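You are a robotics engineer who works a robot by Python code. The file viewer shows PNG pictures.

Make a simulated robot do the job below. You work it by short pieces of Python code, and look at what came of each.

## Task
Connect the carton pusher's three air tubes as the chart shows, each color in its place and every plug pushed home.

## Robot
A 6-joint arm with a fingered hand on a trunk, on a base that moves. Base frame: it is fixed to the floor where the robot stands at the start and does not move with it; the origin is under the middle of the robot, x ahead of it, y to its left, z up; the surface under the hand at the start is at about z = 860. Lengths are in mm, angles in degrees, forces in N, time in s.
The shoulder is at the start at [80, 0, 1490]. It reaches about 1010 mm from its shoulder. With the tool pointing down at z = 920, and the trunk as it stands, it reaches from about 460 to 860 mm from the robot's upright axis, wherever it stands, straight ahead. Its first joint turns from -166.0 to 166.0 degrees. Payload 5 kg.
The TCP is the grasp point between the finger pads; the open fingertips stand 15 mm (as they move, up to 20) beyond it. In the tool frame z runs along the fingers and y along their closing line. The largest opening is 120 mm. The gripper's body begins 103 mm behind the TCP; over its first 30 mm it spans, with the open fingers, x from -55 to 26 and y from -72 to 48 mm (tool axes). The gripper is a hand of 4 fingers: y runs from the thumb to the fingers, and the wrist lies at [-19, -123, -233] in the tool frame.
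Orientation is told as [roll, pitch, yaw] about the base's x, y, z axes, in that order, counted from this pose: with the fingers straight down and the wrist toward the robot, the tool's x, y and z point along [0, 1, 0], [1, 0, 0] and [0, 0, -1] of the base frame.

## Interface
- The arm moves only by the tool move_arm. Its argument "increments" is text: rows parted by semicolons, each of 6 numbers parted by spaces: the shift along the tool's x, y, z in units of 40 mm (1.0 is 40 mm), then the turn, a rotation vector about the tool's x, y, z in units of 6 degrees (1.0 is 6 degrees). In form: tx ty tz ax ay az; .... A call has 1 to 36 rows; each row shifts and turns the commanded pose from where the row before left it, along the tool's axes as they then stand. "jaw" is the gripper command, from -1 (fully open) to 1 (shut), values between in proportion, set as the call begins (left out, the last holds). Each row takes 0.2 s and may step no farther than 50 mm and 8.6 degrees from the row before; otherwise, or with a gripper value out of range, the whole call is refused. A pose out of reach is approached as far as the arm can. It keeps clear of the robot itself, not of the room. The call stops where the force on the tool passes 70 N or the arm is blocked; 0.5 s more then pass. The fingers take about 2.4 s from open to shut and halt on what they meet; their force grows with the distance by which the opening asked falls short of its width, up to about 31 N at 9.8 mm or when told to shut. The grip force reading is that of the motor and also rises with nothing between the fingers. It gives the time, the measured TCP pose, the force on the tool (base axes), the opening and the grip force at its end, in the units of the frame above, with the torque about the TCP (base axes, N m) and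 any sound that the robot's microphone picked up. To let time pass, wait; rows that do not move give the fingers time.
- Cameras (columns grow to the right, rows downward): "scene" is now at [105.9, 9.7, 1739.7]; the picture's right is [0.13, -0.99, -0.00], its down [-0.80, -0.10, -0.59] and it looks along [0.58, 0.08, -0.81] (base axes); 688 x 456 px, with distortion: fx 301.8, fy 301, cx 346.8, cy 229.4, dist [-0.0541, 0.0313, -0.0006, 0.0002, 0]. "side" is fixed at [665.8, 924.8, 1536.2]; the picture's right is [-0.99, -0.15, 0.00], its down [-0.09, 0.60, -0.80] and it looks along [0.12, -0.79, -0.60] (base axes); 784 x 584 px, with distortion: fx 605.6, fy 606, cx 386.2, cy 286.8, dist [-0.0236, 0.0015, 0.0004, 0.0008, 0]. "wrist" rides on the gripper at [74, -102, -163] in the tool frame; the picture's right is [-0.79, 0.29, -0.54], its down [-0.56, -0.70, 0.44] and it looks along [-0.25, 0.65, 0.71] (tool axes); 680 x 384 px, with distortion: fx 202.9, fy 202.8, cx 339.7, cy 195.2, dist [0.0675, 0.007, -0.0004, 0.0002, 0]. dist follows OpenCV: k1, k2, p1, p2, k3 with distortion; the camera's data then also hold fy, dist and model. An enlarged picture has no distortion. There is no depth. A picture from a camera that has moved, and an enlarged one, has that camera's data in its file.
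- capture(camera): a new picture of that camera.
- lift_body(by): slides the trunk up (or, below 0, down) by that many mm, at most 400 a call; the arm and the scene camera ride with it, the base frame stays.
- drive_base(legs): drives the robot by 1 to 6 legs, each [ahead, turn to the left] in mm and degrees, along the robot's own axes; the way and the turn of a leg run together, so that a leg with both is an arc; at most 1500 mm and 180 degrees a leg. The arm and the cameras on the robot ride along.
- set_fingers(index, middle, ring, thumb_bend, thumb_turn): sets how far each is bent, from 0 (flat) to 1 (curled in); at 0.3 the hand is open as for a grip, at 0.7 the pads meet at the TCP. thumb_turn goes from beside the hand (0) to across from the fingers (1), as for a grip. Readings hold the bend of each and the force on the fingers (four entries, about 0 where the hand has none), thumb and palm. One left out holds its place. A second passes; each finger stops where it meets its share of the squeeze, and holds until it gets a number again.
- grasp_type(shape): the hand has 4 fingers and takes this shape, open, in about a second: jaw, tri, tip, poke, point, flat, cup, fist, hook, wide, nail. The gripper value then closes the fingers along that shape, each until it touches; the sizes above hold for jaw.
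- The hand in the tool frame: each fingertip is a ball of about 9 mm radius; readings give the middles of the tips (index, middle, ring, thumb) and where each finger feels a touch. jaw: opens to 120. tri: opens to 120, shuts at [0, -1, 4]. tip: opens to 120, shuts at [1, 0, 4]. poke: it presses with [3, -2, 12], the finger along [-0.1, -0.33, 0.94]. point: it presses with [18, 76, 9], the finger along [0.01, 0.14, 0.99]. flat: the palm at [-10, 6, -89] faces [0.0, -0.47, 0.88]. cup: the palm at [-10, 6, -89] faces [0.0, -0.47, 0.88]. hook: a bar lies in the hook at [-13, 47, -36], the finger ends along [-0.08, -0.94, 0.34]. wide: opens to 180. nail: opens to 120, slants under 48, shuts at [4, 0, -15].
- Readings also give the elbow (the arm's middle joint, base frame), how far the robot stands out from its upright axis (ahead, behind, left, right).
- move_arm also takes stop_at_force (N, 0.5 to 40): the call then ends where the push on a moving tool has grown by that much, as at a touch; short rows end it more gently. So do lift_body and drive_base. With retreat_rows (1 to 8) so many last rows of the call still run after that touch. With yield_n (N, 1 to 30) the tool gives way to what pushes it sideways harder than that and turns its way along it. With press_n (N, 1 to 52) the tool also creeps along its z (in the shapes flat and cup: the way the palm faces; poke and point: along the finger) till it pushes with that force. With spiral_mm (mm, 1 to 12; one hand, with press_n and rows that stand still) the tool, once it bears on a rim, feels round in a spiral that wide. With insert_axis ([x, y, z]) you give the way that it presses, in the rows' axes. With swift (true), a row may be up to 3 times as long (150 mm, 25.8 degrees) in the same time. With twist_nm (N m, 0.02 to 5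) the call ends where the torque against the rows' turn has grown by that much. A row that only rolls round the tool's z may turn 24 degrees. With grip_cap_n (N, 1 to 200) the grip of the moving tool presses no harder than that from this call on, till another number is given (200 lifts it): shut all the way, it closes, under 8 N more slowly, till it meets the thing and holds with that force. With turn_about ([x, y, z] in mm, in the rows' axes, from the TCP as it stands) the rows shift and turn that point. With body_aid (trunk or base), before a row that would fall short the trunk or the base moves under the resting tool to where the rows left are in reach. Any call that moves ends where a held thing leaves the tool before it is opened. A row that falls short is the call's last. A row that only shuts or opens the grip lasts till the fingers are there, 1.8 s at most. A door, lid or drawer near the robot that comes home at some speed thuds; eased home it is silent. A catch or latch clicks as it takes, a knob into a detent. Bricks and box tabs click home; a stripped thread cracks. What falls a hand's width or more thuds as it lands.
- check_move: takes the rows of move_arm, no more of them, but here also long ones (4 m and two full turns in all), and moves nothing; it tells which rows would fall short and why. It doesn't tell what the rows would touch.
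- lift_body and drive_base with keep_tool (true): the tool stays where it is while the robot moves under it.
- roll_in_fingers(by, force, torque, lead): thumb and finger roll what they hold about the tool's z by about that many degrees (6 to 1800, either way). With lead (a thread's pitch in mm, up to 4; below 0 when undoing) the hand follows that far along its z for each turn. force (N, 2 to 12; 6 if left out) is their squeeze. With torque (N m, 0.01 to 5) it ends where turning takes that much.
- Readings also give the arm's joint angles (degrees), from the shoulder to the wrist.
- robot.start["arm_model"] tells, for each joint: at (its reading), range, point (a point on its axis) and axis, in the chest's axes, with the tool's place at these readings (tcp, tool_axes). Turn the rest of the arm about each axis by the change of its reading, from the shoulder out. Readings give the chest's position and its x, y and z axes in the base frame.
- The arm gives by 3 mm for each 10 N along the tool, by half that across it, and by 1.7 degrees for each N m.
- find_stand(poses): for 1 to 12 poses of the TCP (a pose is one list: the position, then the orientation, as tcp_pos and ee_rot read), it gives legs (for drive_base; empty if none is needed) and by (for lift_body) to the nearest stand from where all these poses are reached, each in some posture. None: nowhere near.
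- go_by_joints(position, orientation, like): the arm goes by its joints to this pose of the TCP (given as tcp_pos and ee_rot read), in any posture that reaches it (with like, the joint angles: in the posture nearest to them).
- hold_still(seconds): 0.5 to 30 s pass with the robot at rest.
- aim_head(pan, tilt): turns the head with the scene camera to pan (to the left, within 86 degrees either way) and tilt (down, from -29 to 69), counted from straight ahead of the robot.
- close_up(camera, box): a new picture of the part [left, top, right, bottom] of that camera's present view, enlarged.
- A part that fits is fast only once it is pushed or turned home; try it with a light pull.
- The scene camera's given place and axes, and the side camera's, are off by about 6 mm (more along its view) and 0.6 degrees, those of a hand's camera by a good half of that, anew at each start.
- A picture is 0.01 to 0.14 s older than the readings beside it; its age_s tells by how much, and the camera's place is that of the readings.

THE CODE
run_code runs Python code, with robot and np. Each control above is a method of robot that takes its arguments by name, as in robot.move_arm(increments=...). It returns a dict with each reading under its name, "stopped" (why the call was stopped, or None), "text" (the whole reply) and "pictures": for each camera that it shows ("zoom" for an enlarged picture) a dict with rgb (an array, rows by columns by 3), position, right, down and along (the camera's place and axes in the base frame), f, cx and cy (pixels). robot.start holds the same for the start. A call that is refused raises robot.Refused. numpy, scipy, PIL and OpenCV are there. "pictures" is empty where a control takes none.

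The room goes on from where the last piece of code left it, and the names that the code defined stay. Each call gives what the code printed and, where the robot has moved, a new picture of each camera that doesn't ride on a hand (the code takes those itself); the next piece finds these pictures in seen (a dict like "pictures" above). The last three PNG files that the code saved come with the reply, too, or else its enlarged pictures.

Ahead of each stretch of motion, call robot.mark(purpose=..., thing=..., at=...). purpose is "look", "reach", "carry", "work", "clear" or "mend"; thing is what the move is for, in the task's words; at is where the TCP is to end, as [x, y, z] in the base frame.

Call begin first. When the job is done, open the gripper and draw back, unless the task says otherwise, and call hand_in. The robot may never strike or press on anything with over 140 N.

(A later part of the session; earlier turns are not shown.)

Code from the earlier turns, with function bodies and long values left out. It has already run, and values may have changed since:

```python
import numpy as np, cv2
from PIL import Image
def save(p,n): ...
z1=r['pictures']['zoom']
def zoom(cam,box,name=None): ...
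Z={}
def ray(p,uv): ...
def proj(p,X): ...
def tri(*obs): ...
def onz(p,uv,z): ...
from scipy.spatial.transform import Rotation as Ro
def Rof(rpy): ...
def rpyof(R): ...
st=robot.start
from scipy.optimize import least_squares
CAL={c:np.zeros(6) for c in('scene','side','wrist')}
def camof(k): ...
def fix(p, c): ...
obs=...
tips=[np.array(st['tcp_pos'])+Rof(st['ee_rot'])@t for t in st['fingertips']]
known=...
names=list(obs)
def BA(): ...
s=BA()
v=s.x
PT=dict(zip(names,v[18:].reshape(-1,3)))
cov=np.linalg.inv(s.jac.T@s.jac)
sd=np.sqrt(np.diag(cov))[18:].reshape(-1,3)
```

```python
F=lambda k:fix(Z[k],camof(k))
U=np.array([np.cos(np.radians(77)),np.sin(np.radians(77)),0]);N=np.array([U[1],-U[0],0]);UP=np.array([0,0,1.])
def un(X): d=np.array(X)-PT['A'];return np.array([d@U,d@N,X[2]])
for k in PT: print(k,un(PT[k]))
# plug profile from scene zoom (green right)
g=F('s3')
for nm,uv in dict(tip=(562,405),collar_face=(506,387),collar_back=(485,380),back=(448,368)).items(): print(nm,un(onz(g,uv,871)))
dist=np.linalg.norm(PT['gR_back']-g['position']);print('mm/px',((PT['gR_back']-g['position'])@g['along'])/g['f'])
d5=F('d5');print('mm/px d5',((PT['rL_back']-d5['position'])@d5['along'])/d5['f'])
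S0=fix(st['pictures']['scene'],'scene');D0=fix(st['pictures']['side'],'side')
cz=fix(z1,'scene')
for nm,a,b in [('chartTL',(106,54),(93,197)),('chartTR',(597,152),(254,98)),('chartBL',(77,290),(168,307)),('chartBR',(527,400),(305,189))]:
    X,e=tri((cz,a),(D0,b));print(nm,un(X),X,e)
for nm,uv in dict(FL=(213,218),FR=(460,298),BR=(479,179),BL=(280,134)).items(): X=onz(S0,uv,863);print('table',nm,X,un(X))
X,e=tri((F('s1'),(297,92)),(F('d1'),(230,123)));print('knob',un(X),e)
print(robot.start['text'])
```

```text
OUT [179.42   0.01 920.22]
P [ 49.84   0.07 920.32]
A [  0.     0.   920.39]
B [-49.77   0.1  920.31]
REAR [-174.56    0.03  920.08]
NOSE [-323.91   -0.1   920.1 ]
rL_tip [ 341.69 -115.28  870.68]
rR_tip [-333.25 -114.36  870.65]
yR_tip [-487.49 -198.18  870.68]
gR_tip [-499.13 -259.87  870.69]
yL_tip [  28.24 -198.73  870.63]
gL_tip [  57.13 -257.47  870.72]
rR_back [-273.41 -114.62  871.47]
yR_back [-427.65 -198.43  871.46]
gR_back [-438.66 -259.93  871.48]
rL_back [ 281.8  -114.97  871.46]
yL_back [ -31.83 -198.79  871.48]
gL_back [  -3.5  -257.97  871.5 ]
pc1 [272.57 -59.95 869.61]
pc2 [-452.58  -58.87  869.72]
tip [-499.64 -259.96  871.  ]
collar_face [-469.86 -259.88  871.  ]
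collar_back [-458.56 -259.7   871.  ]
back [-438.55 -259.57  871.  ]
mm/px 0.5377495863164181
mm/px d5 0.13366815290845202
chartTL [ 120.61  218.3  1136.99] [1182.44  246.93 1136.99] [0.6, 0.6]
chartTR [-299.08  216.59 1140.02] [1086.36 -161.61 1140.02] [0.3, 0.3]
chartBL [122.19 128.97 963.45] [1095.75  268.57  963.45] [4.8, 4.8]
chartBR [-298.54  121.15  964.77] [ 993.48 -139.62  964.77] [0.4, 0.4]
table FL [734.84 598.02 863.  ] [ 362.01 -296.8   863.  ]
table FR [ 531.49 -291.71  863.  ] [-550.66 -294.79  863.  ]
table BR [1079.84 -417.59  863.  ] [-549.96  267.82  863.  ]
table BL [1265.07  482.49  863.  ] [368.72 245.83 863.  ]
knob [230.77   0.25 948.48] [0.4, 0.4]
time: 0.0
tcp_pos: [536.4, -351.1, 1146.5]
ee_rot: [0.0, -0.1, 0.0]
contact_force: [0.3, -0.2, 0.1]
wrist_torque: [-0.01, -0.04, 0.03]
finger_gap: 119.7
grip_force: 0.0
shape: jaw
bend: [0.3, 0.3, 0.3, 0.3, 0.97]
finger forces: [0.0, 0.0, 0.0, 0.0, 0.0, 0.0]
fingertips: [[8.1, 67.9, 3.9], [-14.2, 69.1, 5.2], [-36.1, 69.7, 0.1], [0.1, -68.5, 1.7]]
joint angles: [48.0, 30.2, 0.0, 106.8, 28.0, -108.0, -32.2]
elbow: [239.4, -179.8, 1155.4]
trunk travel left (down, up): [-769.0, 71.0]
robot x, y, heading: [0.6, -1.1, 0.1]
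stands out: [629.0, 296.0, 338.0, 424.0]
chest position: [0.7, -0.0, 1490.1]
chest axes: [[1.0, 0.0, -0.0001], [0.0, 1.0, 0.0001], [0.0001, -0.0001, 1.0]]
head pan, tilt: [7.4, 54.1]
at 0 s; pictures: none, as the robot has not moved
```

```python
AM=st['arm_model'];JI=[0,1,3,4,5,6]
at=np.array(AM['at']);JP=np.array(AM['point']);JA=np.array(AM['axis']);JR=np.array(AM['range'])
T0=np.array(AM['tcp']);TR0=np.array(AM['tool_axes']).T
def rot(a,deg):
    a=np.array(a,float);a=a/np.linalg.norm(a);t=np.radians(deg);K=np.array([[0,-a[2],a[1]],[a[2],0,-a[0]],[-a[1],a[0],0]])
    return np.eye(3)+np.sin(t)*K+(1-np.cos(t))*K@K
def fk(q):
    R=np.eye(3);t=np.zeros(3);ps=[];ax=[]
    for i,j in enumerate(JI):
        ps.append(R@JP[j]+t);ax.append(R@JA[j])
        Q=rot(JA[j],q[i]-at[j]);t=t+R@(JP[j]-Q@JP[j]);R=R@Q
    return R@T0+t,R@TR0,np.array(ps),np.array(ax)
def ik(P,R,q0,it=40):
    q=np.array(q0,float)
    for _ in range(it):
        p,Rc,ps,ax=fk(q);e=np.r_[P-p,Ro.from_matrix(R@Rc.T).as_rotvec()*200]
        if np.linalg.norm(e)<.2: break
        J=np.r_[np.cross(ax,p-ps).T,ax.T*200]
        dq=np.degrees(np.linalg.solve(J.T@J+np.eye(6)*25,J.T@e));m=np.abs(dq).max()
        q+=dq*min(1,25/m)
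    return q,np.linalg.norm(e)
def marg(q): return np.min(np.minimum(q-JR[JI,0],JR[JI,1]-q))
def W(u,n,z): return np.array([*(PT['A'][:2]+u*U[:2]+n*N[:2]),z])
def gripR(kind,a,stem,side):
    # stem: world direction of the stem; side: unit vector across it toward which the fingers point
    a=np.radians(a);s=1 if kind=='L' else -1
    z=np.sin(a)*stem+np.cos(a)*side;x=s*(np.cos(a)*stem-np.sin(a)*side)
    return np.array([x,np.cross(z,x),z]).T
def hdir(az): return np.cos(np.radians(az))*N+np.sin(np.radians(az))*U   # 0: away from the robot, +: to the left
def toChest(P,R,b):
    Q=rot(UP,-b[2]);return Q@(P-np.array([b[0],b[1],b[3]])),Q@R
q_start=at[JI]
print(fk(q_start)[2])
def poses(aL=22,aR=40,azL=-25,azR=35):
    L=[]
    for nm,u,n,k,tu in [('rR',-288,-115,'R',-324),('rL',190,-110,'L',0),('yL',-17,-198,'L',179),('yR',-140,-165,'R',50),('gL',12,-258,'L',-50),('gR',-370,-230,'R',-175)]:
        a=aL if k=='L' else aR
        L.append((nm+' pick',W(u,n,872),gripR(k,a,U if k=='L' else -U,-UP)))
        L.append((nm+' ins',W(tu,0,950),gripR(k,a,-UP,hdir(azL if k=='L' else azR))))
    return L
def chain(b,L,verbose=False,steps=4):
    q=q_start.copy();P,R,_,_=fk(q);worst=1e9
    for nm,Pw,Rw in L:
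        P2,R2=toChest(Pw,Rw,b);rv=Ro.from_matrix(R2@R.T).as_rotvec();w=1e9;jump=0;m5=1e9
        for s in np.linspace(0,1,steps+1)[1:]:
            qn,e=ik(P+(P2-P)*s+UP*60*np.sin(np.pi*s),Ro.from_rotvec(rv*s).as_matrix()@R,q)
            jump=max(jump,np.abs(qn-q).max());q=qn
            w=min(w,marg(q) if e<1 else -e);m5=min(m5,abs(q[4]))
        P,R=P2,R2;worst=min(worst,w)
        if verbose: print(nm,q.round(0),'margin',round(w),'jump',round(jump),'min|j6|',round(m5))
    return worst
for ub,nb,zb in[(-150,-680,1400),(-150,-680,1490),(-250,-680,1400)]:
    b=[*W(ub,nb,0)[:2],-13,zb];print(ub,nb,zb,b);chain(b,poses(),True,8)
```

```text
[[  79.9    0.2  105.1]
 [  79.9    0.2    0.1]
 [ 239.3 -176.7 -332.4]
 [ 307.9 -252.8 -279.4]
 [ 413.5 -370.  -110.5]
 [ 455.6 -370.  -166.4]]
-150 -680 1400 [np.float64(246.28179538219035), np.float64(185.33324512490537), -13, 1400]
rR pick [  1.  -2. 110. -33. -68. -13.] margin 8 jump 10 min|j6| 68
rR ins [ 26.   6. 104.  18. -54.  44.] margin 29 jump 9 min|j6| 54
rL pick [-33.   9. 100.  -4. -67.  40.] margin 26 jump 9 min|j6| 59
rL ins [-19.   1. 106.  -9. -35. -67.] margin 34 jump 18 min|j6| 35
yL pick [ -6. -13. 124.  15. -71.  13.] margin 19 jump 14 min|j6| 45
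yL ins [-40.  13.  90. -41. -40. -35.] margin 21 jump 10 min|j6| 40
yR pick [-25.  -4. 113. -46. -83.   6.] margin 32 jump 9 min|j6| 49
yR ins [-27.   7. 104. -35. -62. 102.] margin 25 jump 18 min|j6| 62
gL pick [-14. -21. 130.   9. -68.  22.] margin 15 jump 12 min|j6| 64
gL ins [-12.  -1. 108.   3. -35. -80.] margin 14 jump 19 min|j6| 35
gR pick [ 19. -16. 123. -20. -59. -30.] margin 17 jump 12 min|j6| 40
gR ins [  5.   1. 111.  -5. -53.  68.] margin 18 jump 15 min|j6| 53
-150 -680 1490 [np.float64(246.28179538219035), np.float64(185.33324512490537), -13, 1490]
rR pick [  1.  -3.  96. -38. -55.  -3.] margin 9 jump 13 min|j6| 55
rR ins [ 26.   5.  91.  22. -40.  37.] margin 39 jump 10 min|j6| 40
rL pick [-33.   8.  87.  -5. -53.  42.] margin 38 jump 10 min|j6| 45
rL ins [-19.   0.  92. -15. -20. -61.] margin 45 jump 19 min|j6| 20
yL pick [ -6. -14. 110.  17. -56.   9.] margin 31 jump 14 min|j6| 31
yL ins [-40.  14.  75. -57. -30. -15.] margin 33 jump 12 min|j6| 30
yR pick [-25.  -5.  99. -49. -73.  17.] margin 42 jump 9 min|j6| 40
yR ins [-27.   5.  90. -41. -51. 113.] margin 37 jump 20 min|j6| 51
gL pick [-14. -22. 115.  10. -52.  19.] margin 28 jump 14 min|j6| 52
gL ins [-12.  -2.  94.   6. -20. -82.] margin 26 jump 25 min|j6| 20
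gR pick [ 19. -17. 109. -24. -45. -23.] margin 30 jump 18 min|j6| 25
gR ins [  5.  -1.  98.  -6. -38.  70.] margin 29 jump 16 min|j6| 38
-250 -680 1400 [np.float64(223.78668994780378), np.float64(87.89623864638185), -13, 1400]
rR pick [-15.   0. 108. -42. -76.  -1.] margin 7 jump 10 min|j6| 76
rR ins [ 13.   2. 110.   3. -53.  60.] margin 26 jump 9 min|j6| 53
rL pick [-42.  18.  89. -12. -65.  51.] margin 28 jump 11 min|j6| 58
rL ins [-32.   7.  99. -29. -38. -47.] margin 42 jump 13 min|j6| 38
yL pick [-25.  -9. 120.   1. -69.  32.] margin 25 jump 11 min|j6| 48
yL ins [-48.  24.  75. -53. -43. -21.] margin 27 jump 11 min|j6| 43
yR pick [-38.   3. 105. -51. -92.  15.] margin 23 jump 10 min|j6| 52
yR ins [-38.  14.  94. -43. -67. 113.] margin 20 jump 18 min|j6| 67
gL pick [-36. -14. 125.  -7. -69.  43.] margin 21 jump 12 min|j6| 69
gL ins [-26.   3. 103. -20. -36. -56.] margin 20 jump 14 min|j6| 36
gR pick [ -3. -18. 125. -36. -68.  -9.] margin 19 jump 10 min|j6| 44
gR ins [-10.   1. 110. -20. -56.  85.] margin 16 jump 17 min|j6| 56
at 0 s; pictures: none, as the robot has not moved
```

```python
def arc(s,th):
    t=np.radians(th);return (s*np.sin(t)/t,s*(1-np.cos(t))/t) if abs(t)>1e-6 else (s,0)
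for s_,th,zb in[(200,25,1400),(220,30,1430),(200,35,1430),(220,30,1490)]:
    x,y=arc(s_,th);b=[x,y,th,zb];print(s_,th,zb,un([x,y,0]));chain(b,poses(22,48,-35,45),True,6)
for nm,a,b_ in [('dieTL',(523,139),(331,62)),('dieBL',(490,220),(389,174))]:
    print(nm,tri((S0,a),(D0,b_)))
print(onz(D0,(585,530),150),onz(D0,(608,455),250),onz(D0,(670,432),250),onz(D0,(468,468),0),onz(S0,(412,345),200))
Image.fromarray(st['pictures']['scene']['rgb']).resize((1376,912),Image.LANCZOS).save('a.png')
```

```text
200 25 1400 [-300.56 -699.19    0.  ]
rR pick [ 21.   6.  98. -50. -75.   1.] margin 7 jump 15 min|j6| 75
rR ins [ 52.  11. 103.  10. -61.  45.] margin 32 jump 11 min|j6| 61
rL pick [ -2.  22.  82. -10. -63.  48.] margin 35 jump 14 min|j6| 63
rL ins [  4.  14.  89. -45. -43. -30.] margin 41 jump 15 min|j6| 43
yL pick [ 16.  -4. 116.   3. -70.  30.] margin 30 jump 13 min|j6| 56
yL ins [-11.  34.  58. -64. -48.  -6.] margin 32 jump 18 min|j6| 48
yR pick [  0.   9.  94. -57. -91.  14.] margin 24 jump 13 min|j6| 59
yR ins [  6.  20.  90. -31. -66.  93.] margin 20 jump 19 min|j6| 66
gL pick [  6. -10. 121.  -4. -69.  39.] margin 25 jump 12 min|j6| 69
gL ins [  9.  11.  94. -39. -40. -37.] margin 25 jump 15 min|j6| 40
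gR pick [ 30. -13. 117. -46. -69.  -6.] margin 27 jump 10 min|j6| 51
gR ins [ 32.  10. 105.  -8. -61.  66.] margin 23 jump 16 min|j6| 61
220 30 1430 [-283.88 -686.24    0.  ]
rR pick [ 28.   3.  96. -51. -70.   3.] margin 8 jump 17 min|j6| 70
rR ins [ 60.  10. 100.  13. -57.  41.] margin 36 jump 12 min|j6| 57
rL pick [  5.  18.  83.  -9. -60.  48.] margin 36 jump 14 min|j6| 60
rL ins [ 10.  11.  88. -47. -39. -28.] margin 45 jump 15 min|j6| 39
yL pick [ 24.  -7. 114.   5. -65.  26.] margin 31 jump 13 min|j6| 52
yL ins [ -5.  30.  60. -66. -46.  -3.] margin 33 jump 18 min|j6| 46
yR pick [  7.   6.  93. -57. -87.  16.] margin 28 jump 13 min|j6| 57
yR ins [ 13.  16.  90. -30. -62.  93.] margin 24 jump 19 min|j6| 62
gL pick [ 14. -13. 119.  -2. -64.  36.] margin 27 jump 13 min|j6| 64
gL ins [ 16.   8.  93. -39. -36. -35.] margin 26 jump 15 min|j6| 36
gR pick [ 39. -15. 114. -46. -62.  -5.] margin 29 jump 10 min|j6| 46
gR ins [ 40.   7. 103.  -6. -57.  63.] margin 25 jump 16 min|j6| 57
200 35 1430 [-286.05 -708.62    0.  ]
rR pick [ 35.   7.  92. -50. -69.   3.] margin 8 jump 17 min|j6| 69
rR ins [ 64.  13.  95.  13. -56.  41.] margin 38 jump 12 min|j6| 56
rL pick [ 12.  21.  78.  -8. -58.  46.] margin 41 jump 14 min|j6| 58
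rL ins [ 17.  14.  84. -46. -37. -28.] margin 47 jump 14 min|j6| 37
yL pick [ 31.  -4. 110.   7. -65.  24.] margin 35 jump 13 min|j6| 50
yL ins [  2.  33.  54. -67. -43.  -1.] margin 37 jump 20 min|j6| 43
yR pick [ 14.   9.  89. -56. -85.  16.] margin 30 jump 14 min|j6| 55
yR ins [ 20.  19.  86. -29. -60.  92.] margin 26 jump 19 min|j6| 60
gL pick [ 22. -10. 116.   0. -64.  33.] margin 30 jump 13 min|j6| 64
gL ins [ 23.  11.  88. -38. -34. -37.] margin 29 jump 15 min|j6| 34
gR pick [ 45. -11. 111. -45. -62.  -6.] margin 33 jump 10 min|j6| 44
gR ins [ 46.  11.  98.  -6. -55.  63.] margin 29 jump 15 min|j6| 55
220 30 1490 [-283.88 -686.24    0.  ]
rR pick [ 28.   4.  86. -54. -64.  12.] margin 9 jump 20 min|j6| 64
rR ins [ 60.   8.  91.  15. -48.  38.] margin 43 jump 13 min|j6| 48
rL pick [  5.  18.  72. -11. -50.  50.] margin 44 jump 16 min|j6| 50
rL ins [ 10.  12.  77. -58. -33. -14.] margin 53 jump 14 min|j6| 33
yL pick [ 24.  -8. 104.   6. -55.  25.] margin 39 jump 15 min|j6| 44
yL ins [ -5.  33.  44. -78. -42.  14.] margin 41 jump 24 min|j6| 42
yR pick [  7.   6.  82. -58. -81.  25.] margin 34 jump 17 min|j6| 53
yR ins [ 13.  15.  82. -34. -54.  99.] margin 31 jump 20 min|j6| 54
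gL pick [ 14. -14. 110.  -2. -54.  37.] margin 35 jump 14 min|j6| 54
gL ins [ 16.   8.  82. -51. -29. -22.] margin 34 jump 14 min|j6| 29
gR pick [ 39. -14. 104. -50. -55.   4.] margin 38 jump 11 min|j6| 39
gR ins [ 40.   6.  94.  -7. -47.  65.] margin 33 jump 15 min|j6| 47
dieTL (array([1006.6 , -463.55, 1123.95]), [0.1, 0.1])
dieBL (array([ 863.49, -431.19,  865.34]), [2.4, 2.4])
[298.09   9.65 150.  ] [ 242.59 -152.97  250.  ] [  65.12 -256.99  250.  ] [ 589.7  -247.25    0.  ] [ 563.89 -258.61  200.  ]
at 0 s; pictures: a.png
```

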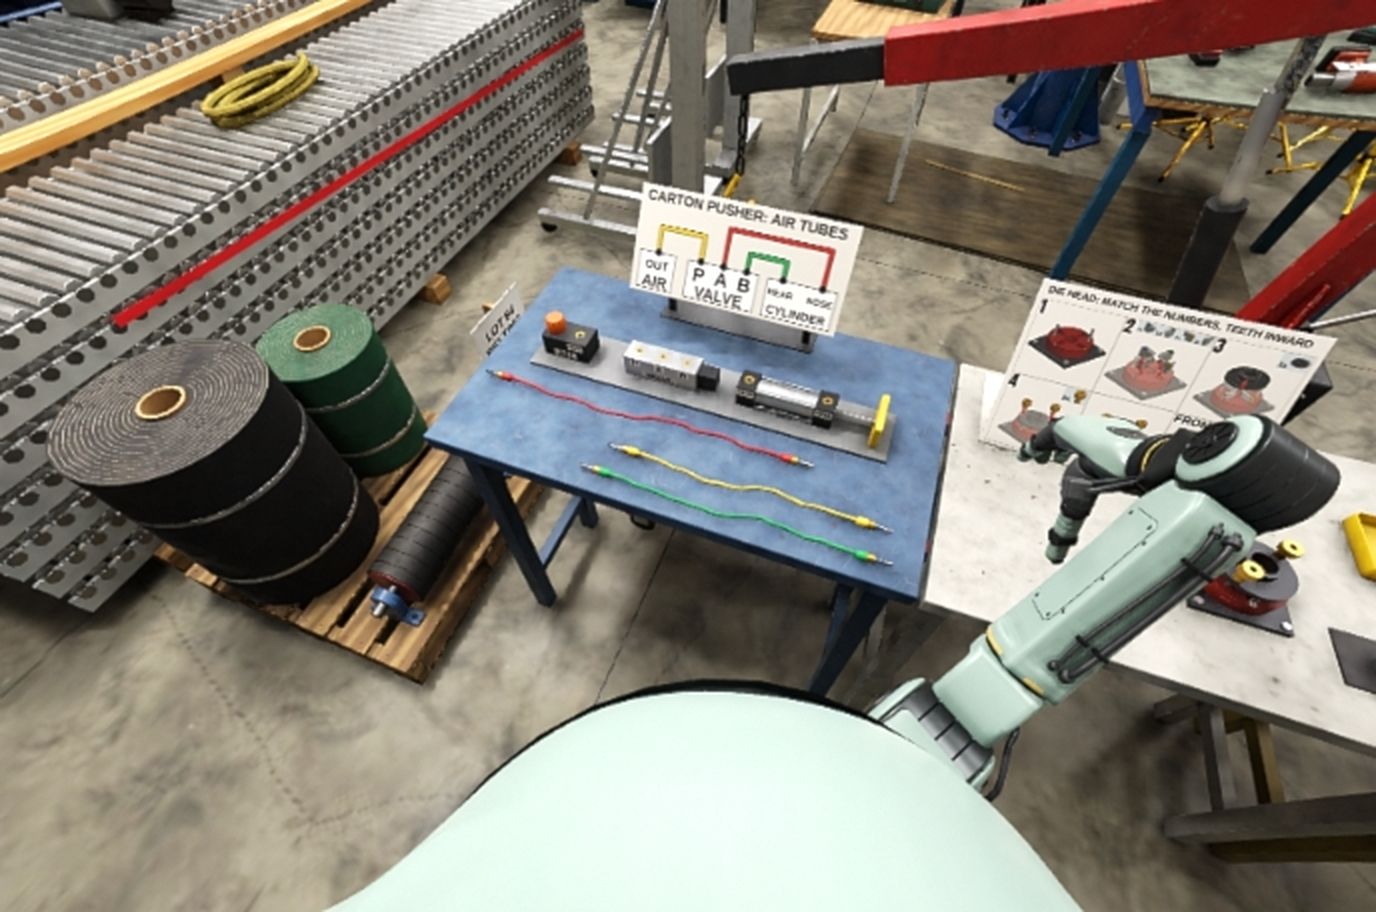

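```python
def body(k):
    d=PT[k+'_back']-PT[k+'_tip'];d[2]=0;d/=np.linalg.norm(d);return PT[k+'_tip']+45*d,-d
def show(r):
    for k in('stopped','time','tcp_pos','ee_rot','contact_force','wrist_torque','finger_gap','grip_force','bend','finger forces','fingertips','joint angles'): print(k,r.get(k),end=' | ')
    print()
robot.mark(purpose='reach',thing="red tube's right plug",at=[float(x) for x in body('rR')[0].round()])
r=robot.drive_base(legs=[[230,28]]);print(r['text']);last=r
```

```text
time: 2.6
tcp_pos: [862.0, -2.9, 1146.4]
ee_rot: [0.0, 0.0, 28.0]
contact_force: [-0.5, -0.7, -0.6]
wrist_torque: [0.0, -0.02, 0.04]
finger_gap: 119.9
grip_force: 0.1
shape: jaw
bend: [0.3, 0.3, 0.3, 0.3, 0.97]
finger forces: [0.0, 0.1, 0.1, 0.0, 0.1, 0.0]
fingertips: [[8.1, 67.9, 3.9], [-14.2, 69.1, 5.2], [-36.1, 69.7, 0.1], [0.1, -68.5, 1.7]]
joint angles: [48.0, 30.2, 0.0, 106.7, 28.0, -108.0, -32.3]
elbow: [518.2, 11.1, 1155.4]
trunk travel left (down, up): [-769.0, 71.0]
robot x, y, heading: [219.6, 54.1, 28.1]
stands out: [628.0, 296.0, 338.0, 425.0]
chest position: [223.9, 53.9, 1489.1]
chest axes: [[0.8824, 0.4705, 0.0005], [-0.4705, 0.8824, 0.0003], [-0.0003, -0.0005, 1.0]]
head pan, tilt: [7.4, 54.1]
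at 3 s; pictures: scene, side
```

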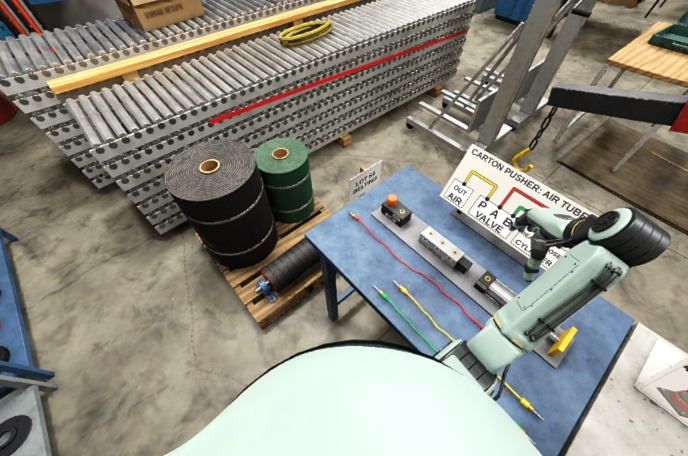

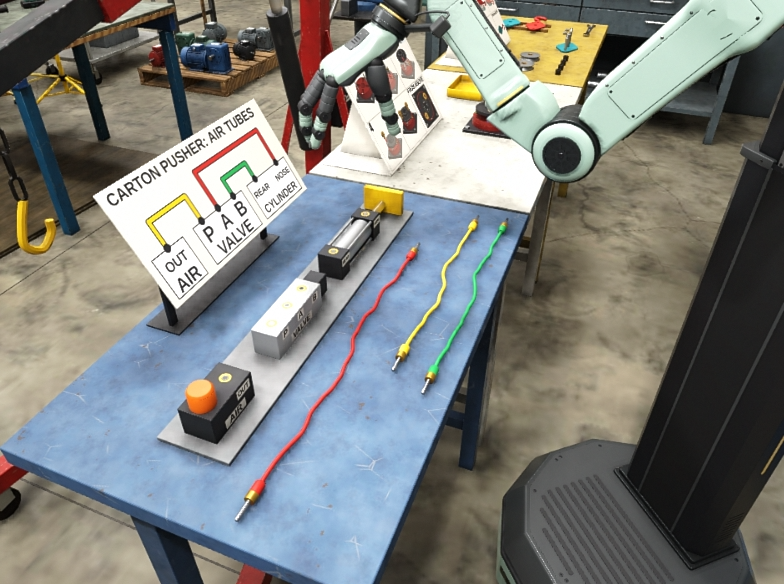

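```python
def cur(cam): return robot.capture(camera=cam)['pictures'][cam]
SZ={'scene':(688,456),'side':(784,584),'wrist':(680,384)}
def look(cam,X,half,full=None,name=None):
    p=fix(full or cur(cam),cam);u,v=proj(p,X);w,h=SZ[cam]
    hw=half;hh=half*h/w
    box=[max(0,u-hw),max(0,v-hh),min(w,u+hw),min(h,v+hh)]
    z=robot.close_up(camera=cam,box=[int(round(b)) for b in box])['pictures']['zoom'];z['cam']=cam
    if name: save(z,name)
    return z
def G(z): return fix(z,z['cam'])
def ring(z,X,dbg=False):
    p=G(z);c=proj(p,X);d=(X-p['position'])@p['along'];rad=9.5*p['f']/d
    im=z['rgb'].astype(float);yel=(im[...,0]+im[...,1])/2-im[...,2]
    yy,xx=np.mgrid[:im.shape[0],:im.shape[1]];m=(xx-c[0])**2+(yy-c[1])**2<(2.0*rad)**2
    if m.sum()<50: return None
    th=(np.percentile(yel[m],96)+np.percentile(yel[m],30))/2
    M=((yel>th)&m).astype(np.uint8);M=cv2.morphologyEx(M,cv2.MORPH_CLOSE,np.ones((3,3),np.uint8))
    cs,_=cv2.findContours(M,cv2.RETR_EXTERNAL,cv2.CHAIN_APPROX_NONE)
    if not cs: return None
    k=max(cs,key=cv2.contourArea)
    if len(k)<10: return None
    e=cv2.fitEllipse(k)
    return np.array(e[0]),np.array(e[1])*d/p['f']
def sheet(items,name,size=300,cols=4):
    ims=[]
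    for z,c,hw,marks in items:
        s=size/(2*hw);M=np.array([[s,0,size/2-s*c[0]],[0,s,size/2-s*c[1]]]);t=cv2.warpAffine(z['rgb'],M,(size,size),flags=cv2.INTER_CUBIC)
        for m in marks: cv2.drawMarker(t,tuple(int(round(x)) for x in M@[m[0],m[1],1]),(255,0,255),cv2.MARKER_CROSS,9,1)
        ims.append(t)
    cols=min(cols,len(ims))
    while len(ims)%cols: ims.append(np.zeros_like(ims[0]))
    Image.fromarray(np.vstack([np.hstack(ims[i:i+cols]) for i in range(0,len(ims),cols)])).save(name)
PORTS=['OUT','P','A','B','REAR','NOSE']
items=[];OB=[]
for cam in('scene','side','wrist'):
    full=cur(cam)
    for k in PORTS:
        u,v=proj(fix(full,cam),PT[k])
        if not(5<u<SZ[cam][0]-5 and 5<v<SZ[cam][1]-5): continue
        z=look(cam,PT[k],SZ[cam][0]/12,full);e=ring(z,PT[k]);c=proj(G(z),PT[k])
        print(cam,k,c,e);items.append((z,c,70,[e[0]] if e else []));OB.append((cam,k,z,e))
sheet(items,'a.png',220,6)
def tipsW(r): return [np.array(r['tcp_pos'])+Rof(r['ee_rot'])@t for t in r['fingertips']]
T=tipsW(last);zs=look('side',(T[0]+T[3])/2,70,name='b.png');print([proj(G(zs),t) for t in T])
zc=look('scene',(T[0]+T[3])/2,58,name='c.png');print([proj(G(zc),t) for t in T])
```

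```text
scene OUT [343.19 224.55] (array([345.34, 222.  ]), array([13.17, 17.61]))
scene P [339.79 225.24] (array([341.76, 222.84]), array([13.15, 17.33]))
scene A [341.3  226.42] (array([343.07, 224.11]), array([13.29, 17.57]))
scene B [339.82 223.53] (array([341.47, 221.04]), array([13.52, 17.89]))
scene REAR [340.25 223.61] (array([341.97, 220.52]), array([13.98, 19.05]))
scene NOSE [344.73 226.34] (array([347.91, 239.07]), array([20.23, 35.66]))
side OUT [393.47 293.26] (array([393.4 , 293.11]), array([11.95, 18.18]))
side P [392.54 290.51] (array([392.18, 290.92]), array([10.87, 17.62]))
side A [393.06 292.91] (array([392.44, 293.3 ]), array([10.43, 17.56]))
side B [391.68 291.22] (array([391.78, 291.59]), array([10.09, 17.39]))
side REAR [391.82 293.08] (array([391.05, 293.01]), array([ 9.48, 17.41]))
side NOSE [391.67 294.63] (array([408.79, 255.22]), array([ 8.12, 22.23]))
wrist OUT [330.89 189.19] (array([335.69, 190.42]), array([11.75, 20.42]))
wrist P [331.67 193.4 ] (array([336.59, 193.62]), array([13.31, 18.67]))
wrist A [331.63 192.9 ] (array([336.69, 192.49]), array([14.02, 18.25]))
wrist B [333.75 191.94] (array([338.73, 190.73]), array([14.89, 17.74]))
wrist REAR [338.12 193.86] (array([343.22, 188.74]), array([16.67, 17.61]))
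wrist NOSE [340.36 197.29] (array([345.63, 186.45]), array([15.25, 21.08]))
[array([167.71, 330.58]), array([145.86, 305.96]), array([125.41, 261.89]), array([605.41, 253.48])]
[array([300.67,  94.22]), array([352.24,  99.33]), array([410.56,  96.63]), array([393.06, 375.75])]
at 3 s; pictures: a.png, b.png, c.png
```

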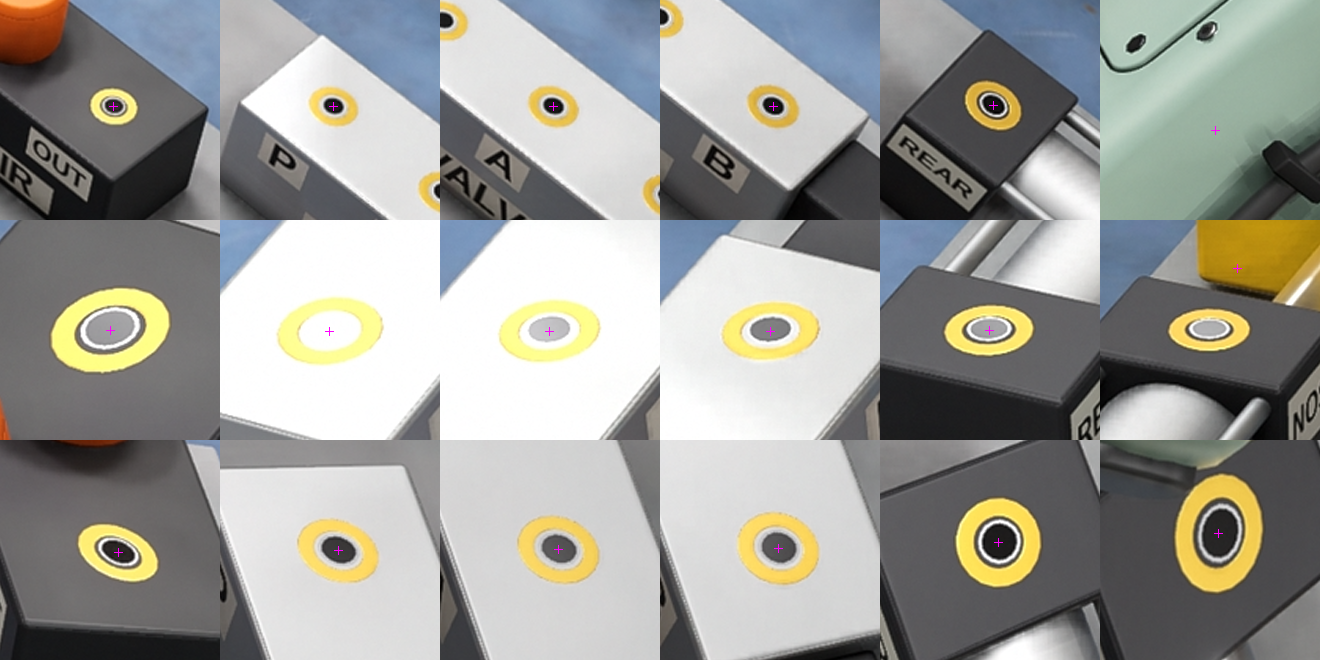

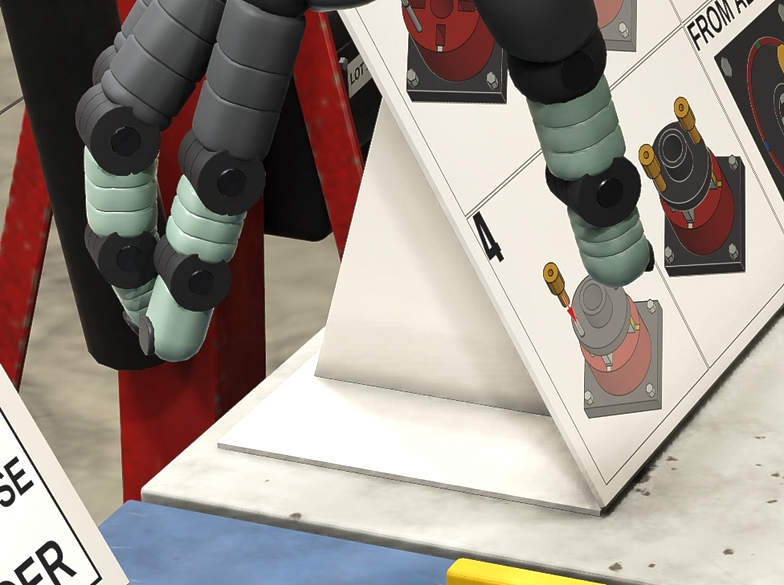

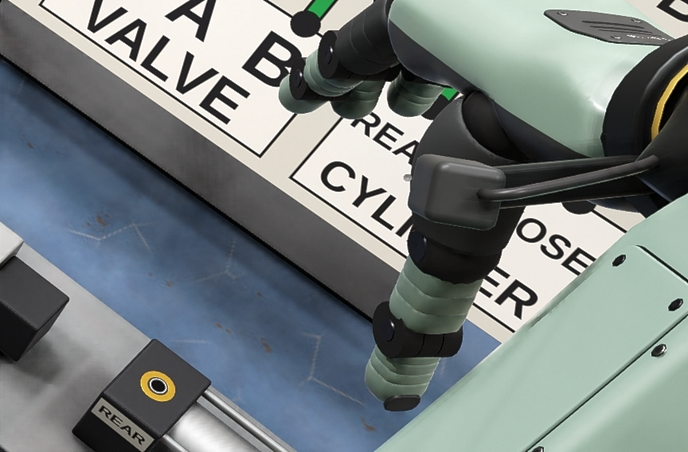

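```python
for k in Z: Z[k]['cam']=camof(k);Z[k]['stand']=0
O=[]  # (picture, point name or fixed position, uv, sigma)
for k in names:
    for a,uv in obs[k]:
        O.append((Z[a],k,np.array(uv,float),(1.0 if k in PORTS else 2.0)*max(1,Z[a]['f']/2500)*(2 if 'back' in k else 1)))
for a,P,uv,s_ in known: O.append((Z[a],P,np.array(uv,float),s_))
for cam,k,z,e in OB:
    if k=='NOSE' and cam!='wrist': continue
    O.append((z,k,e[0],1.0))
O+=[(zs,T[0],np.array([178,334.]),3),(zs,T[3],np.array([615,254.]),3),(zc,T[0],np.array([300,94.]),3),(zc,T[3],np.array([392,376.]),4)]
SH=np.zeros(3)
def shift0(X,sh): return rot(UP,sh[2])@(X-np.array([700,0,0]))+np.array([700+sh[0],sh[1],0])
def view(z,C,sh):
    p=fix(z,C[z['cam']])
    if z.get('stand',1)==0 and z['cam']!='side':
        Q=rot(UP,sh[2]);p['position']=shift0(p['position'],sh)
        for a in('right','down','along'): p[a]=Q@p[a]
    return p
def BA2():
    global SH
    nm=list(PT)
    def res(v):
        C={'scene':v[0:6],'side':v[6:12],'wrist':v[12:18]};sh=v[18:21];X=dict(zip(nm,v[21:].reshape(-1,3)));r=[];c={}
        for z,k,uv,s in O:
            if id(z) not in c: c[id(z)]=view(z,C,sh)
            P=X[k] if isinstance(k,str) else (shift0(k,sh) if z.get('stand',1)==0 else k)
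            r+=list((proj(c[id(z)],P)-uv)/s)
        for cc,s in(('scene',1),('side',1.3),('wrist',.55)):
            r+=list(C[cc][:3]/(np.array([3.5,3.5,6])*s))+list(C[cc][3:]/(.4*s))
        r+=list(sh/np.array([4,4,.3]))
        for grp in(PORTS,['pc1','pc2'],[k for k in nm if 'tip' in k],[k for k in nm if 'back' in k]):
            z=np.array([X[k][2] for k in grp]);r+=list((z-z.mean())/.3)
        return np.array(r)
    s=least_squares(res,np.r_[CAL['scene'],CAL['side'],CAL['wrist'],SH,np.array([PT[k] for k in nm]).ravel()],loss='soft_l1',f_scale=2)
    v=s.x;CAL.update(scene=v[0:6],side=v[6:12],wrist=v[12:18]);SH=v[18:21];PT.update(zip(nm,v[21:].reshape(-1,3)))
    sd=np.sqrt(np.diag(np.linalg.inv(s.jac.T@s.jac)))[21:].reshape(-1,3)
    print(CAL,SH,s.cost,len(s.fun))
    for k,d in zip(nm,sd):
        if 'back' not in k: print(k,PT[k],d)
    return s
s=BA2()
print(np.abs(s.fun).max())
print(np.degrees(np.arctan2(*(PT['OUT']-PT['NOSE'])[[1,0]])))
```

```text
{'scene': array([ 2.8 , -3.52,  1.22,  0.42, -0.1 , -0.17]), 'side': array([ 1.37, -2.5 , -0.3 ,  0.39,  0.07, -0.12]), 'wrist': array([ 1.89, -1.16, -1.51, -0.02,  0.34,  0.07])} [ 2.76 -0.16  0.06] 10.671445000102697 199
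OUT [985.21 352.79 919.98] [1.25 1.32 1.22]
P [956.3  226.56 920.01] [0.98 0.94 1.19]
A [945.12 178.02 920.07] [0.9  0.82 1.19]
B [933.98 129.51 920.04] [0.82 0.71 1.18]
REAR [906.16   8.1  920.01] [0.71 0.62 1.18]
NOSE [ 872.77 -137.45  920.04] [0.8 0.9 1.2]
rL_tip [908.94 536.85 870.49] [1.67 2.06 1.35]
rR_tip [ 759.18 -121.08  870.5 ] [1.18 1.23 1.34]
yR_tip [ 643.05 -252.68  870.51] [1.44 1.57 1.34]
gR_tip [ 580.28 -250.2   870.51] [1.53 1.63 1.34]
yL_tip [757.57 249.95 870.48] [1.2  1.25 1.34]
gL_tip [706.75 291.2  870.54] [1.29 1.38 1.34]
pc1 [947.48 457.07 869.37] [1.66 1.91 1.65]
pc2 [ 786.7  -249.87  869.44] [1.39 1.57 1.64]
1.5359836974265952
77.08248296451761
at 3 s; pictures: none, as the robot has not moved
```

```python
from scipy.interpolate import PchipInterpolator
from scipy.spatial.transform import Slerp
U=np.array([np.cos(np.radians(77.08)),np.sin(np.radians(77.08)),0]);N=np.array([U[1],-U[0],0])
def pose(r=None):
    r=r or last;return np.array(r['tcp_pos']),Rof(r['ee_rot'])
def rows_of(seq,start=None):
    P,R=start or pose();out=[]
    for P2,R2 in seq:
        out.append(np.r_[R.T@(P2-P)/40,Ro.from_matrix(R.T@R2).as_rotvec(degrees=True)/6]);P,R=P2,R2
    return out
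def txt(rows): return '; '.join(' '.join('%.4f'%x for x in r) for r in rows)
def path(wps,step=36,turn=6.5,start=None,ease=True,nmin=2):
    # smooth path through waypoints [(P,R)...], eased at both ends
    wps=[start or pose()]+list(wps);Ps=np.array([w[0] for w in wps]);Rs=Ro.from_matrix(np.array([w[1] for w in wps]))
    d=[max(np.linalg.norm(Ps[i+1]-Ps[i])/step,np.degrees((Rs[i+1]*Rs[i].inv()).magnitude())/turn,1e-3) for i in range(len(wps)-1)]
    s=np.r_[0,np.cumsum(d)];f=PchipInterpolator(s,Ps);sl=Slerp(s,Rs)
    n=max(nmin,int(np.ceil(s[-1]))+(2 if ease else 0))
    while True:
        w=np.ones(n)
        if ease and n>=4: w[0]=w[-1]=.35;w[1]=w[-2]=.75
        t=np.clip(np.cumsum(w)/w.sum()*s[-1],0,s[-1]);seq=[(f(x),sl(x).as_matrix()) for x in t]
        rw=np.array(rows_of(seq,wps[0]))
        if np.linalg.norm(rw[:,:3],axis=1).max()*40<48 and np.linalg.norm(rw[:,3:],axis=1).max()*6<8.3: return seq
        n+=1
def go(seq,**k):
    global last
    r=robot.move_arm(increments=txt(rows_of(seq)),**k);last=r
    P,R=pose();print('err',P-seq[-1][0],Ro.from_matrix(R@seq[-1][1].T).as_rotvec(degrees=True));show(r)
    extra=[l for l in r['text'].split('\n') if l.split(':')[0] not in st]
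    if extra: print(extra)
    return r
def chk(seq): print(len(seq),robot.check_move(increments=txt(rows_of(seq)))['text'][:600])
L3=lambda P:[float(round(x)) for x in P]
aR,aL=48,22
c,sd_=body('rR');Rg=gripR('R',aR,sd_,-UP)
Pg=c-Rg@np.array([1,0,4.])
seq=path([(Pg+UP*45,Rg)]);chk(seq)
last=robot.grasp_type(shape='tip');show(last)
```

```text
12 every row is in reach
fingertips at the last pose, as now bent (base frame): [[837.0, -86.0, 910.0], [834.0, -102.0, 925.0], [832.0, -112.0, 945.0], [702.0, -60.0, 917.0]]
stopped None | time 3.5 | tcp_pos [861.5, -1.7, 1145.3] | ee_rot [0.0, 0.0, 28.0] | contact_force [0.1, -1.1, -0.3] | wrist_torque [0.03, 0.04, -0.03] | finger_gap 113.2 | grip_force 0.0 | bend [0.31, 0.91, 0.94, 0.3, 0.97] | finger forces [0.1, 0.0, 0.0, 0.1, 0.0, 0.0] | fingertips [[-0.1, 68.3, 2.9], [-12.0, -4.5, -50.9], [-33.2, -8.4, -63.2], [-1.0, -69.2, 2.1]] | joint angles [48.0, 30.2, 0.0, 106.8, 28.0, -108.0, -32.2] |
at 4 s; pictures: scene, side
```

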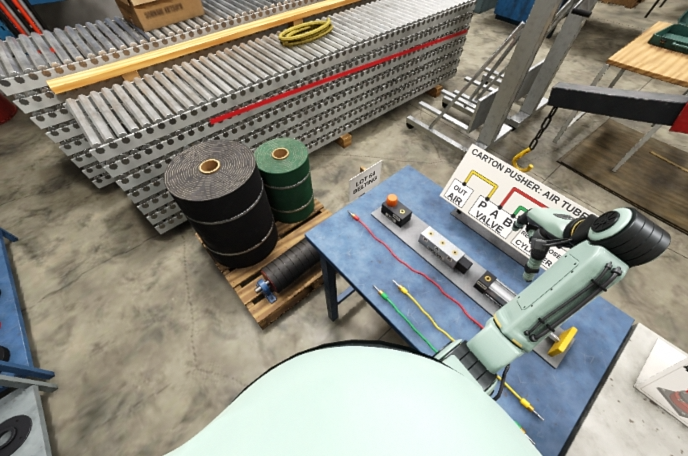

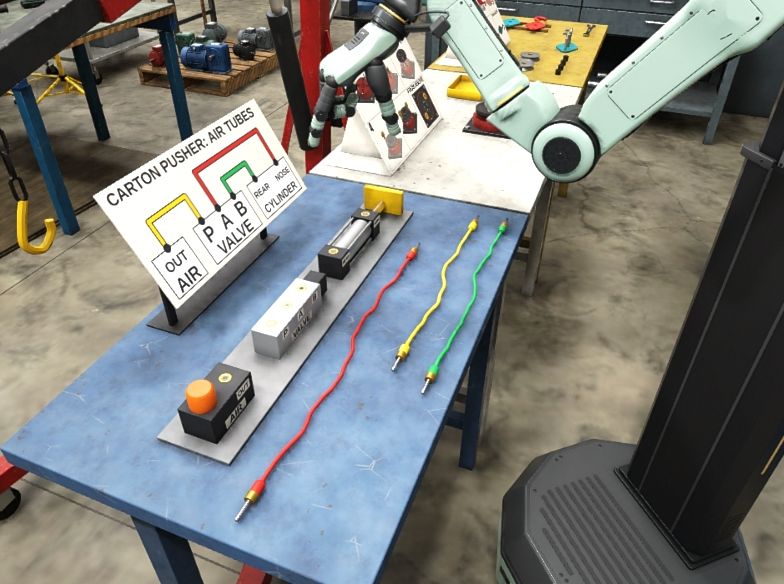

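```python
P,R=pose();z=look('side',P+R@np.array([0,10,-45]),75,name='a.png')
print(last['text'])
for t in [(0,0,0),(-14,20,-20),(-14,50,-30),(-14,0,-30)]: print(t,proj(G(z),P+R@np.array(t)))
print([proj(G(z),t) for t in tipsW(last)])
print({k:v for k,v in seen['scene'].items() if k!='rgb'},{k:v for k,v in zc.items() if k!='rgb'})
```

```text
time: 3.5
tcp_pos: [861.5, -1.7, 1145.3]
ee_rot: [0.0, 0.0, 28.0]
contact_force: [0.1, -1.1, -0.3]
wrist_torque: [0.03, 0.04, -0.03]
finger_gap: 113.2
grip_force: 0.0
shape: tip
bend: [0.31, 0.91, 0.94, 0.3, 0.97]
finger forces: [0.1, 0.0, 0.0, 0.1, 0.0, 0.0]
fingertips: [[-0.1, 68.3, 2.9], [-12.0, -4.5, -50.9], [-33.2, -8.4, -63.2], [-1.0, -69.2, 2.1]]
joint angles: [48.0, 30.2, 0.0, 106.8, 28.0, -108.0, -32.2]
elbow: [518.2, 11.1, 1155.4]
trunk travel left (down, up): [-769.0, 71.0]
robot x, y, heading: [219.5, 54.1, 28.1]
stands out: [616.0, 296.0, 338.0, 424.0]
chest position: [222.7, 56.3, 1489.6]
chest axes: [[0.8823, 0.4707, -0.0002], [-0.4707, 0.8823, 0.0001], [0.0002, 0.0, 1.0]]
head pan, tilt: [7.4, 54.1]
(0, 0, 0) [426.7  430.12]
(-14, 20, -20) [351.04 360.95]
(-14, 50, -30) [256.19 341.58]
(-14, 0, -30) [411.13 322.49]
[array([216.45, 466.82]), array([424.74, 257.46]), array([416.12, 194.81]), array([631.52, 407.85])]
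{'position': array([ 312.5,  113.9, 1739.7]), 'right': array([ 0.58, -0.81, -0.  ]), 'down': array([-0.66, -0.47, -0.59]), 'along': array([ 0.48,  0.34, -0.81]), 'f': 301.8, 'cx': 346.8, 'cy': 229.4, 'fy': 301.0, 'dist': array([-0.05,  0.03, -0.  ,  0.  ,  0.  ]), 'model': 'radial', 'age_s': 0.038} {'position': array([ 312. ,  113.3, 1739.7]), 'right': array([ 0.58, -0.81, -0.  ]), 'down': array([-0.66, -0.47, -0.59]), 'along': array([ 0.48,  0.34, -0.81]), 'f': 1725.7, 'cx': -657.8, 'cy': 101.5, 'age_s': 0.034, 'cam': 'scene'}
at 6 s; pictures: a.png
```

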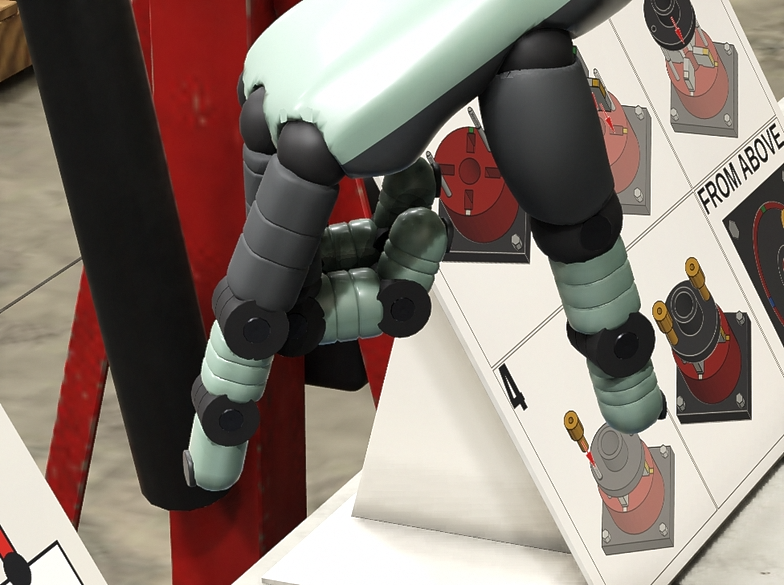

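```python
aR,aL=45,35
c,sd_=body('rR');Rg=gripR('R',aR,sd_,-UP)
Pg=c-Rg@np.array([0,0,4.])
robot.mark(purpose='reach',thing="red tube's right plug",at=L3(Pg))
seq=path([(Pg+UP*28,Rg)]);go(seq,jaw=0.33)
za=look('side',c+UP*15,65,name='a.png');zb=look('wrist',c+UP*10,57,name='b.png');zc2=look('scene',c+UP*15,57,name='c.png')
for z in(za,zb,zc2): print([proj(G(z),t) for t in (tipsW(last)[0],tipsW(last)[3],PT['rR_tip'],c,PT['rR_back'])])
```

```text
err [-0.24 -1.79 -0.72] [-0.02 -0.1  -0.17]
stopped None | time 9.9 | tcp_pos [769.4, -76.2, 900.6] | ee_rot [-45.0, -0.1, -12.8] | contact_force [-0.3, 0.1, -0.3] | wrist_torque [0.0, 0.04, -0.05] | finger_gap 41.4 | grip_force 0.1 | bend [0.56, 0.93, 0.95, 0.56, 1.0] | finger forces [0.0, 0.1, 0.0, 0.1, 0.1, 0.1] | fingertips [[0.6, 29.2, 4.8], [-10.5, -4.1, -56.3], [-32.7, -8.3, -64.8], [-0.5, -29.8, 2.8]] | joint angles [27.1, 1.1, 0.0, 94.7, -48.7, -66.8, 6.0] | 
["joints allow a turn about the tool's z of: [100.0, -160.0]"]
[array([309.02, 241.17]), array([479.04, 273.13]), array([433.53, 261.25]), array([388.96, 329.55]), array([373.8 , 350.72])]
[array([473.39,  80.71]), array([378.34, 374.85]), array([346.91, 311.09]), array([285.15, 184.64]), array([265.22, 135.34])]
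[array([386.05, 179.71]), array([319.22, 259.74]), array([409.87, 304.32]), array([327.84, 233.41]), array([302.31, 210.25])]
at 10 s; pictures: scene, side, a.png, b.png, c.png
```

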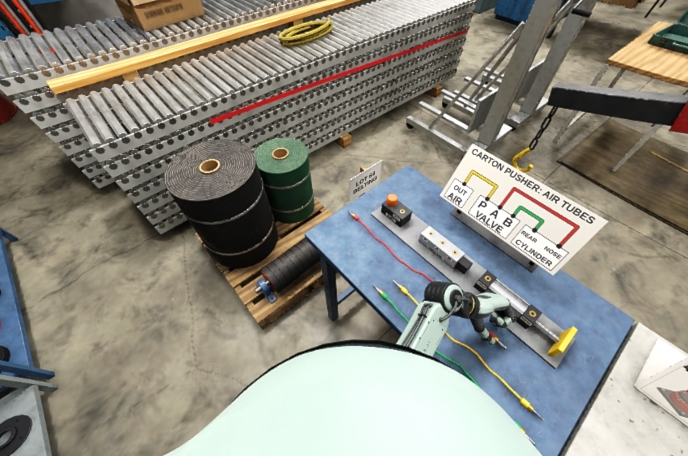

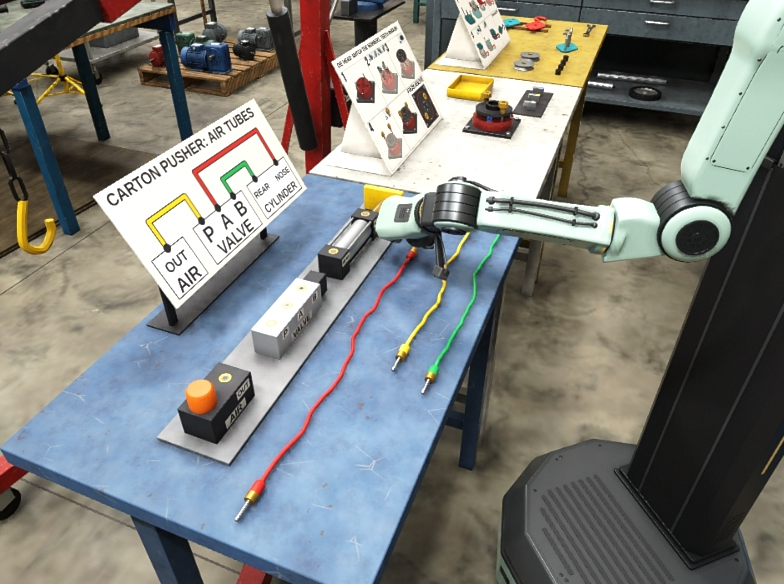

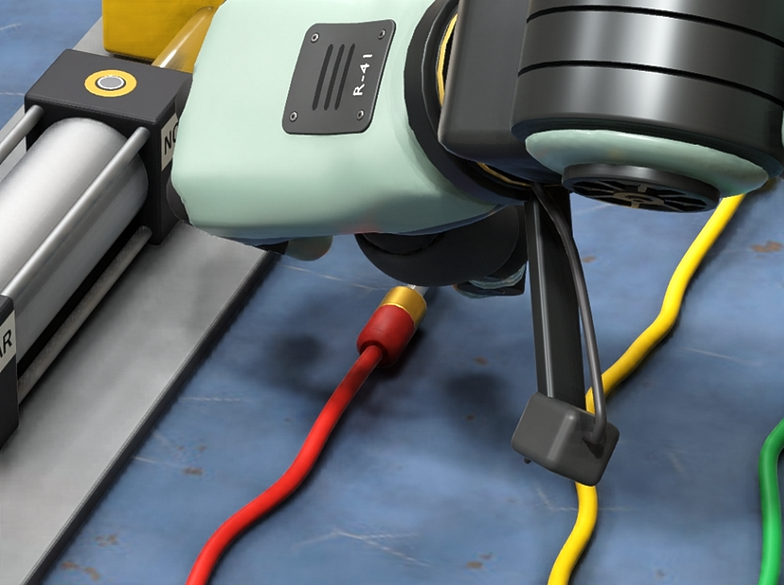

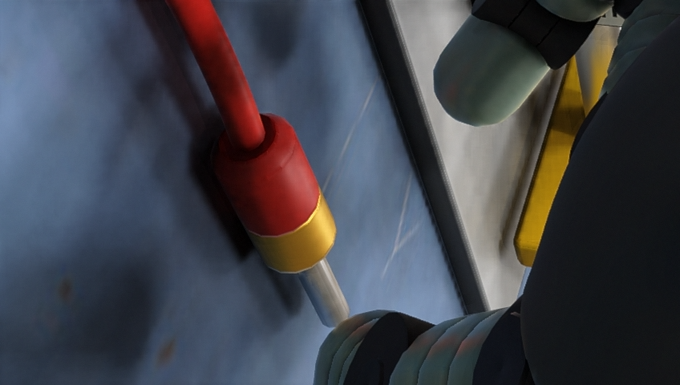

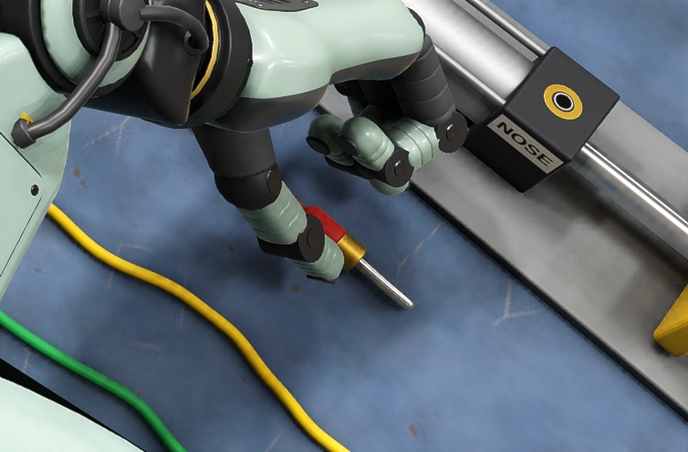

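```python
T=tipsW(last)
O+=[(zb,'rR_tip',np.array([335,317.]),4),(zb,'rR_back',np.array([249,138.]),6),(zb,T[0],np.array([476,82.]),2.5),
    (zc2,'rR_tip',np.array([411,306.]),2),(zc2,'NOSE',np.array([563.5,101.5]),1.2),(za,'NOSE',np.array([110,83.]),1.0),(zc2,T[3],np.array([323,260.]),3),(za,T[0],np.array([309,240.]),3)]
s=BA2()
c,sd_=body('rR');print(c,sd_,(T[0]+T[3])/2)
```

```text
{'scene': array([ 2.64, -3.3 , -0.43,  0.46, -0.16, -0.12]), 'side': array([ 0.65, -1.8 , -5.1 ,  0.36,  0.11, -0.09]), 'wrist': array([ 1.91, -1.62, -1.79, -0.07,  0.33,  0.13])} [ 0.93 -1.13  0.07] 14.52688576868314 215
OUT [986.26 354.29 918.72] [1.06 1.01 0.79]
P [957.06 227.54 918.77] [0.81 0.73 0.77]
A [945.76 178.83 918.83] [0.72 0.64 0.77]
B [934.51 130.14 918.81] [0.65 0.56 0.76]
REAR [906.43   8.31 918.79] [0.53 0.46 0.76]
NOSE [ 872.78 -137.82  918.79] [0.57 0.62 0.77]
rL_tip [909.83 539.31 868.93] [1.55 1.52 0.87]
rR_tip [ 758.31 -121.4   868.88] [0.68 0.89 0.82]
yR_tip [ 641.96 -253.27  868.95] [1.13 1.32 0.86]
gR_tip [ 578.95 -250.74  868.96] [1.17 1.38 0.86]
yL_tip [757.43 251.11 868.92] [1.07 1.06 0.86]
gL_tip [706.4  292.56 868.97] [1.15 1.15 0.86]
pc1 [948.43 459.18 867.95] [1.54 1.51 1.28]
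pc2 [ 786.14 -250.47  868.02] [1.21 1.32 1.27]
[768.08 -77.48 868.88] [-0.22 -0.98 -0.  ] [768.52 -78.72 897.88]
at 10 s; pictures: none, as the robot has not moved
```

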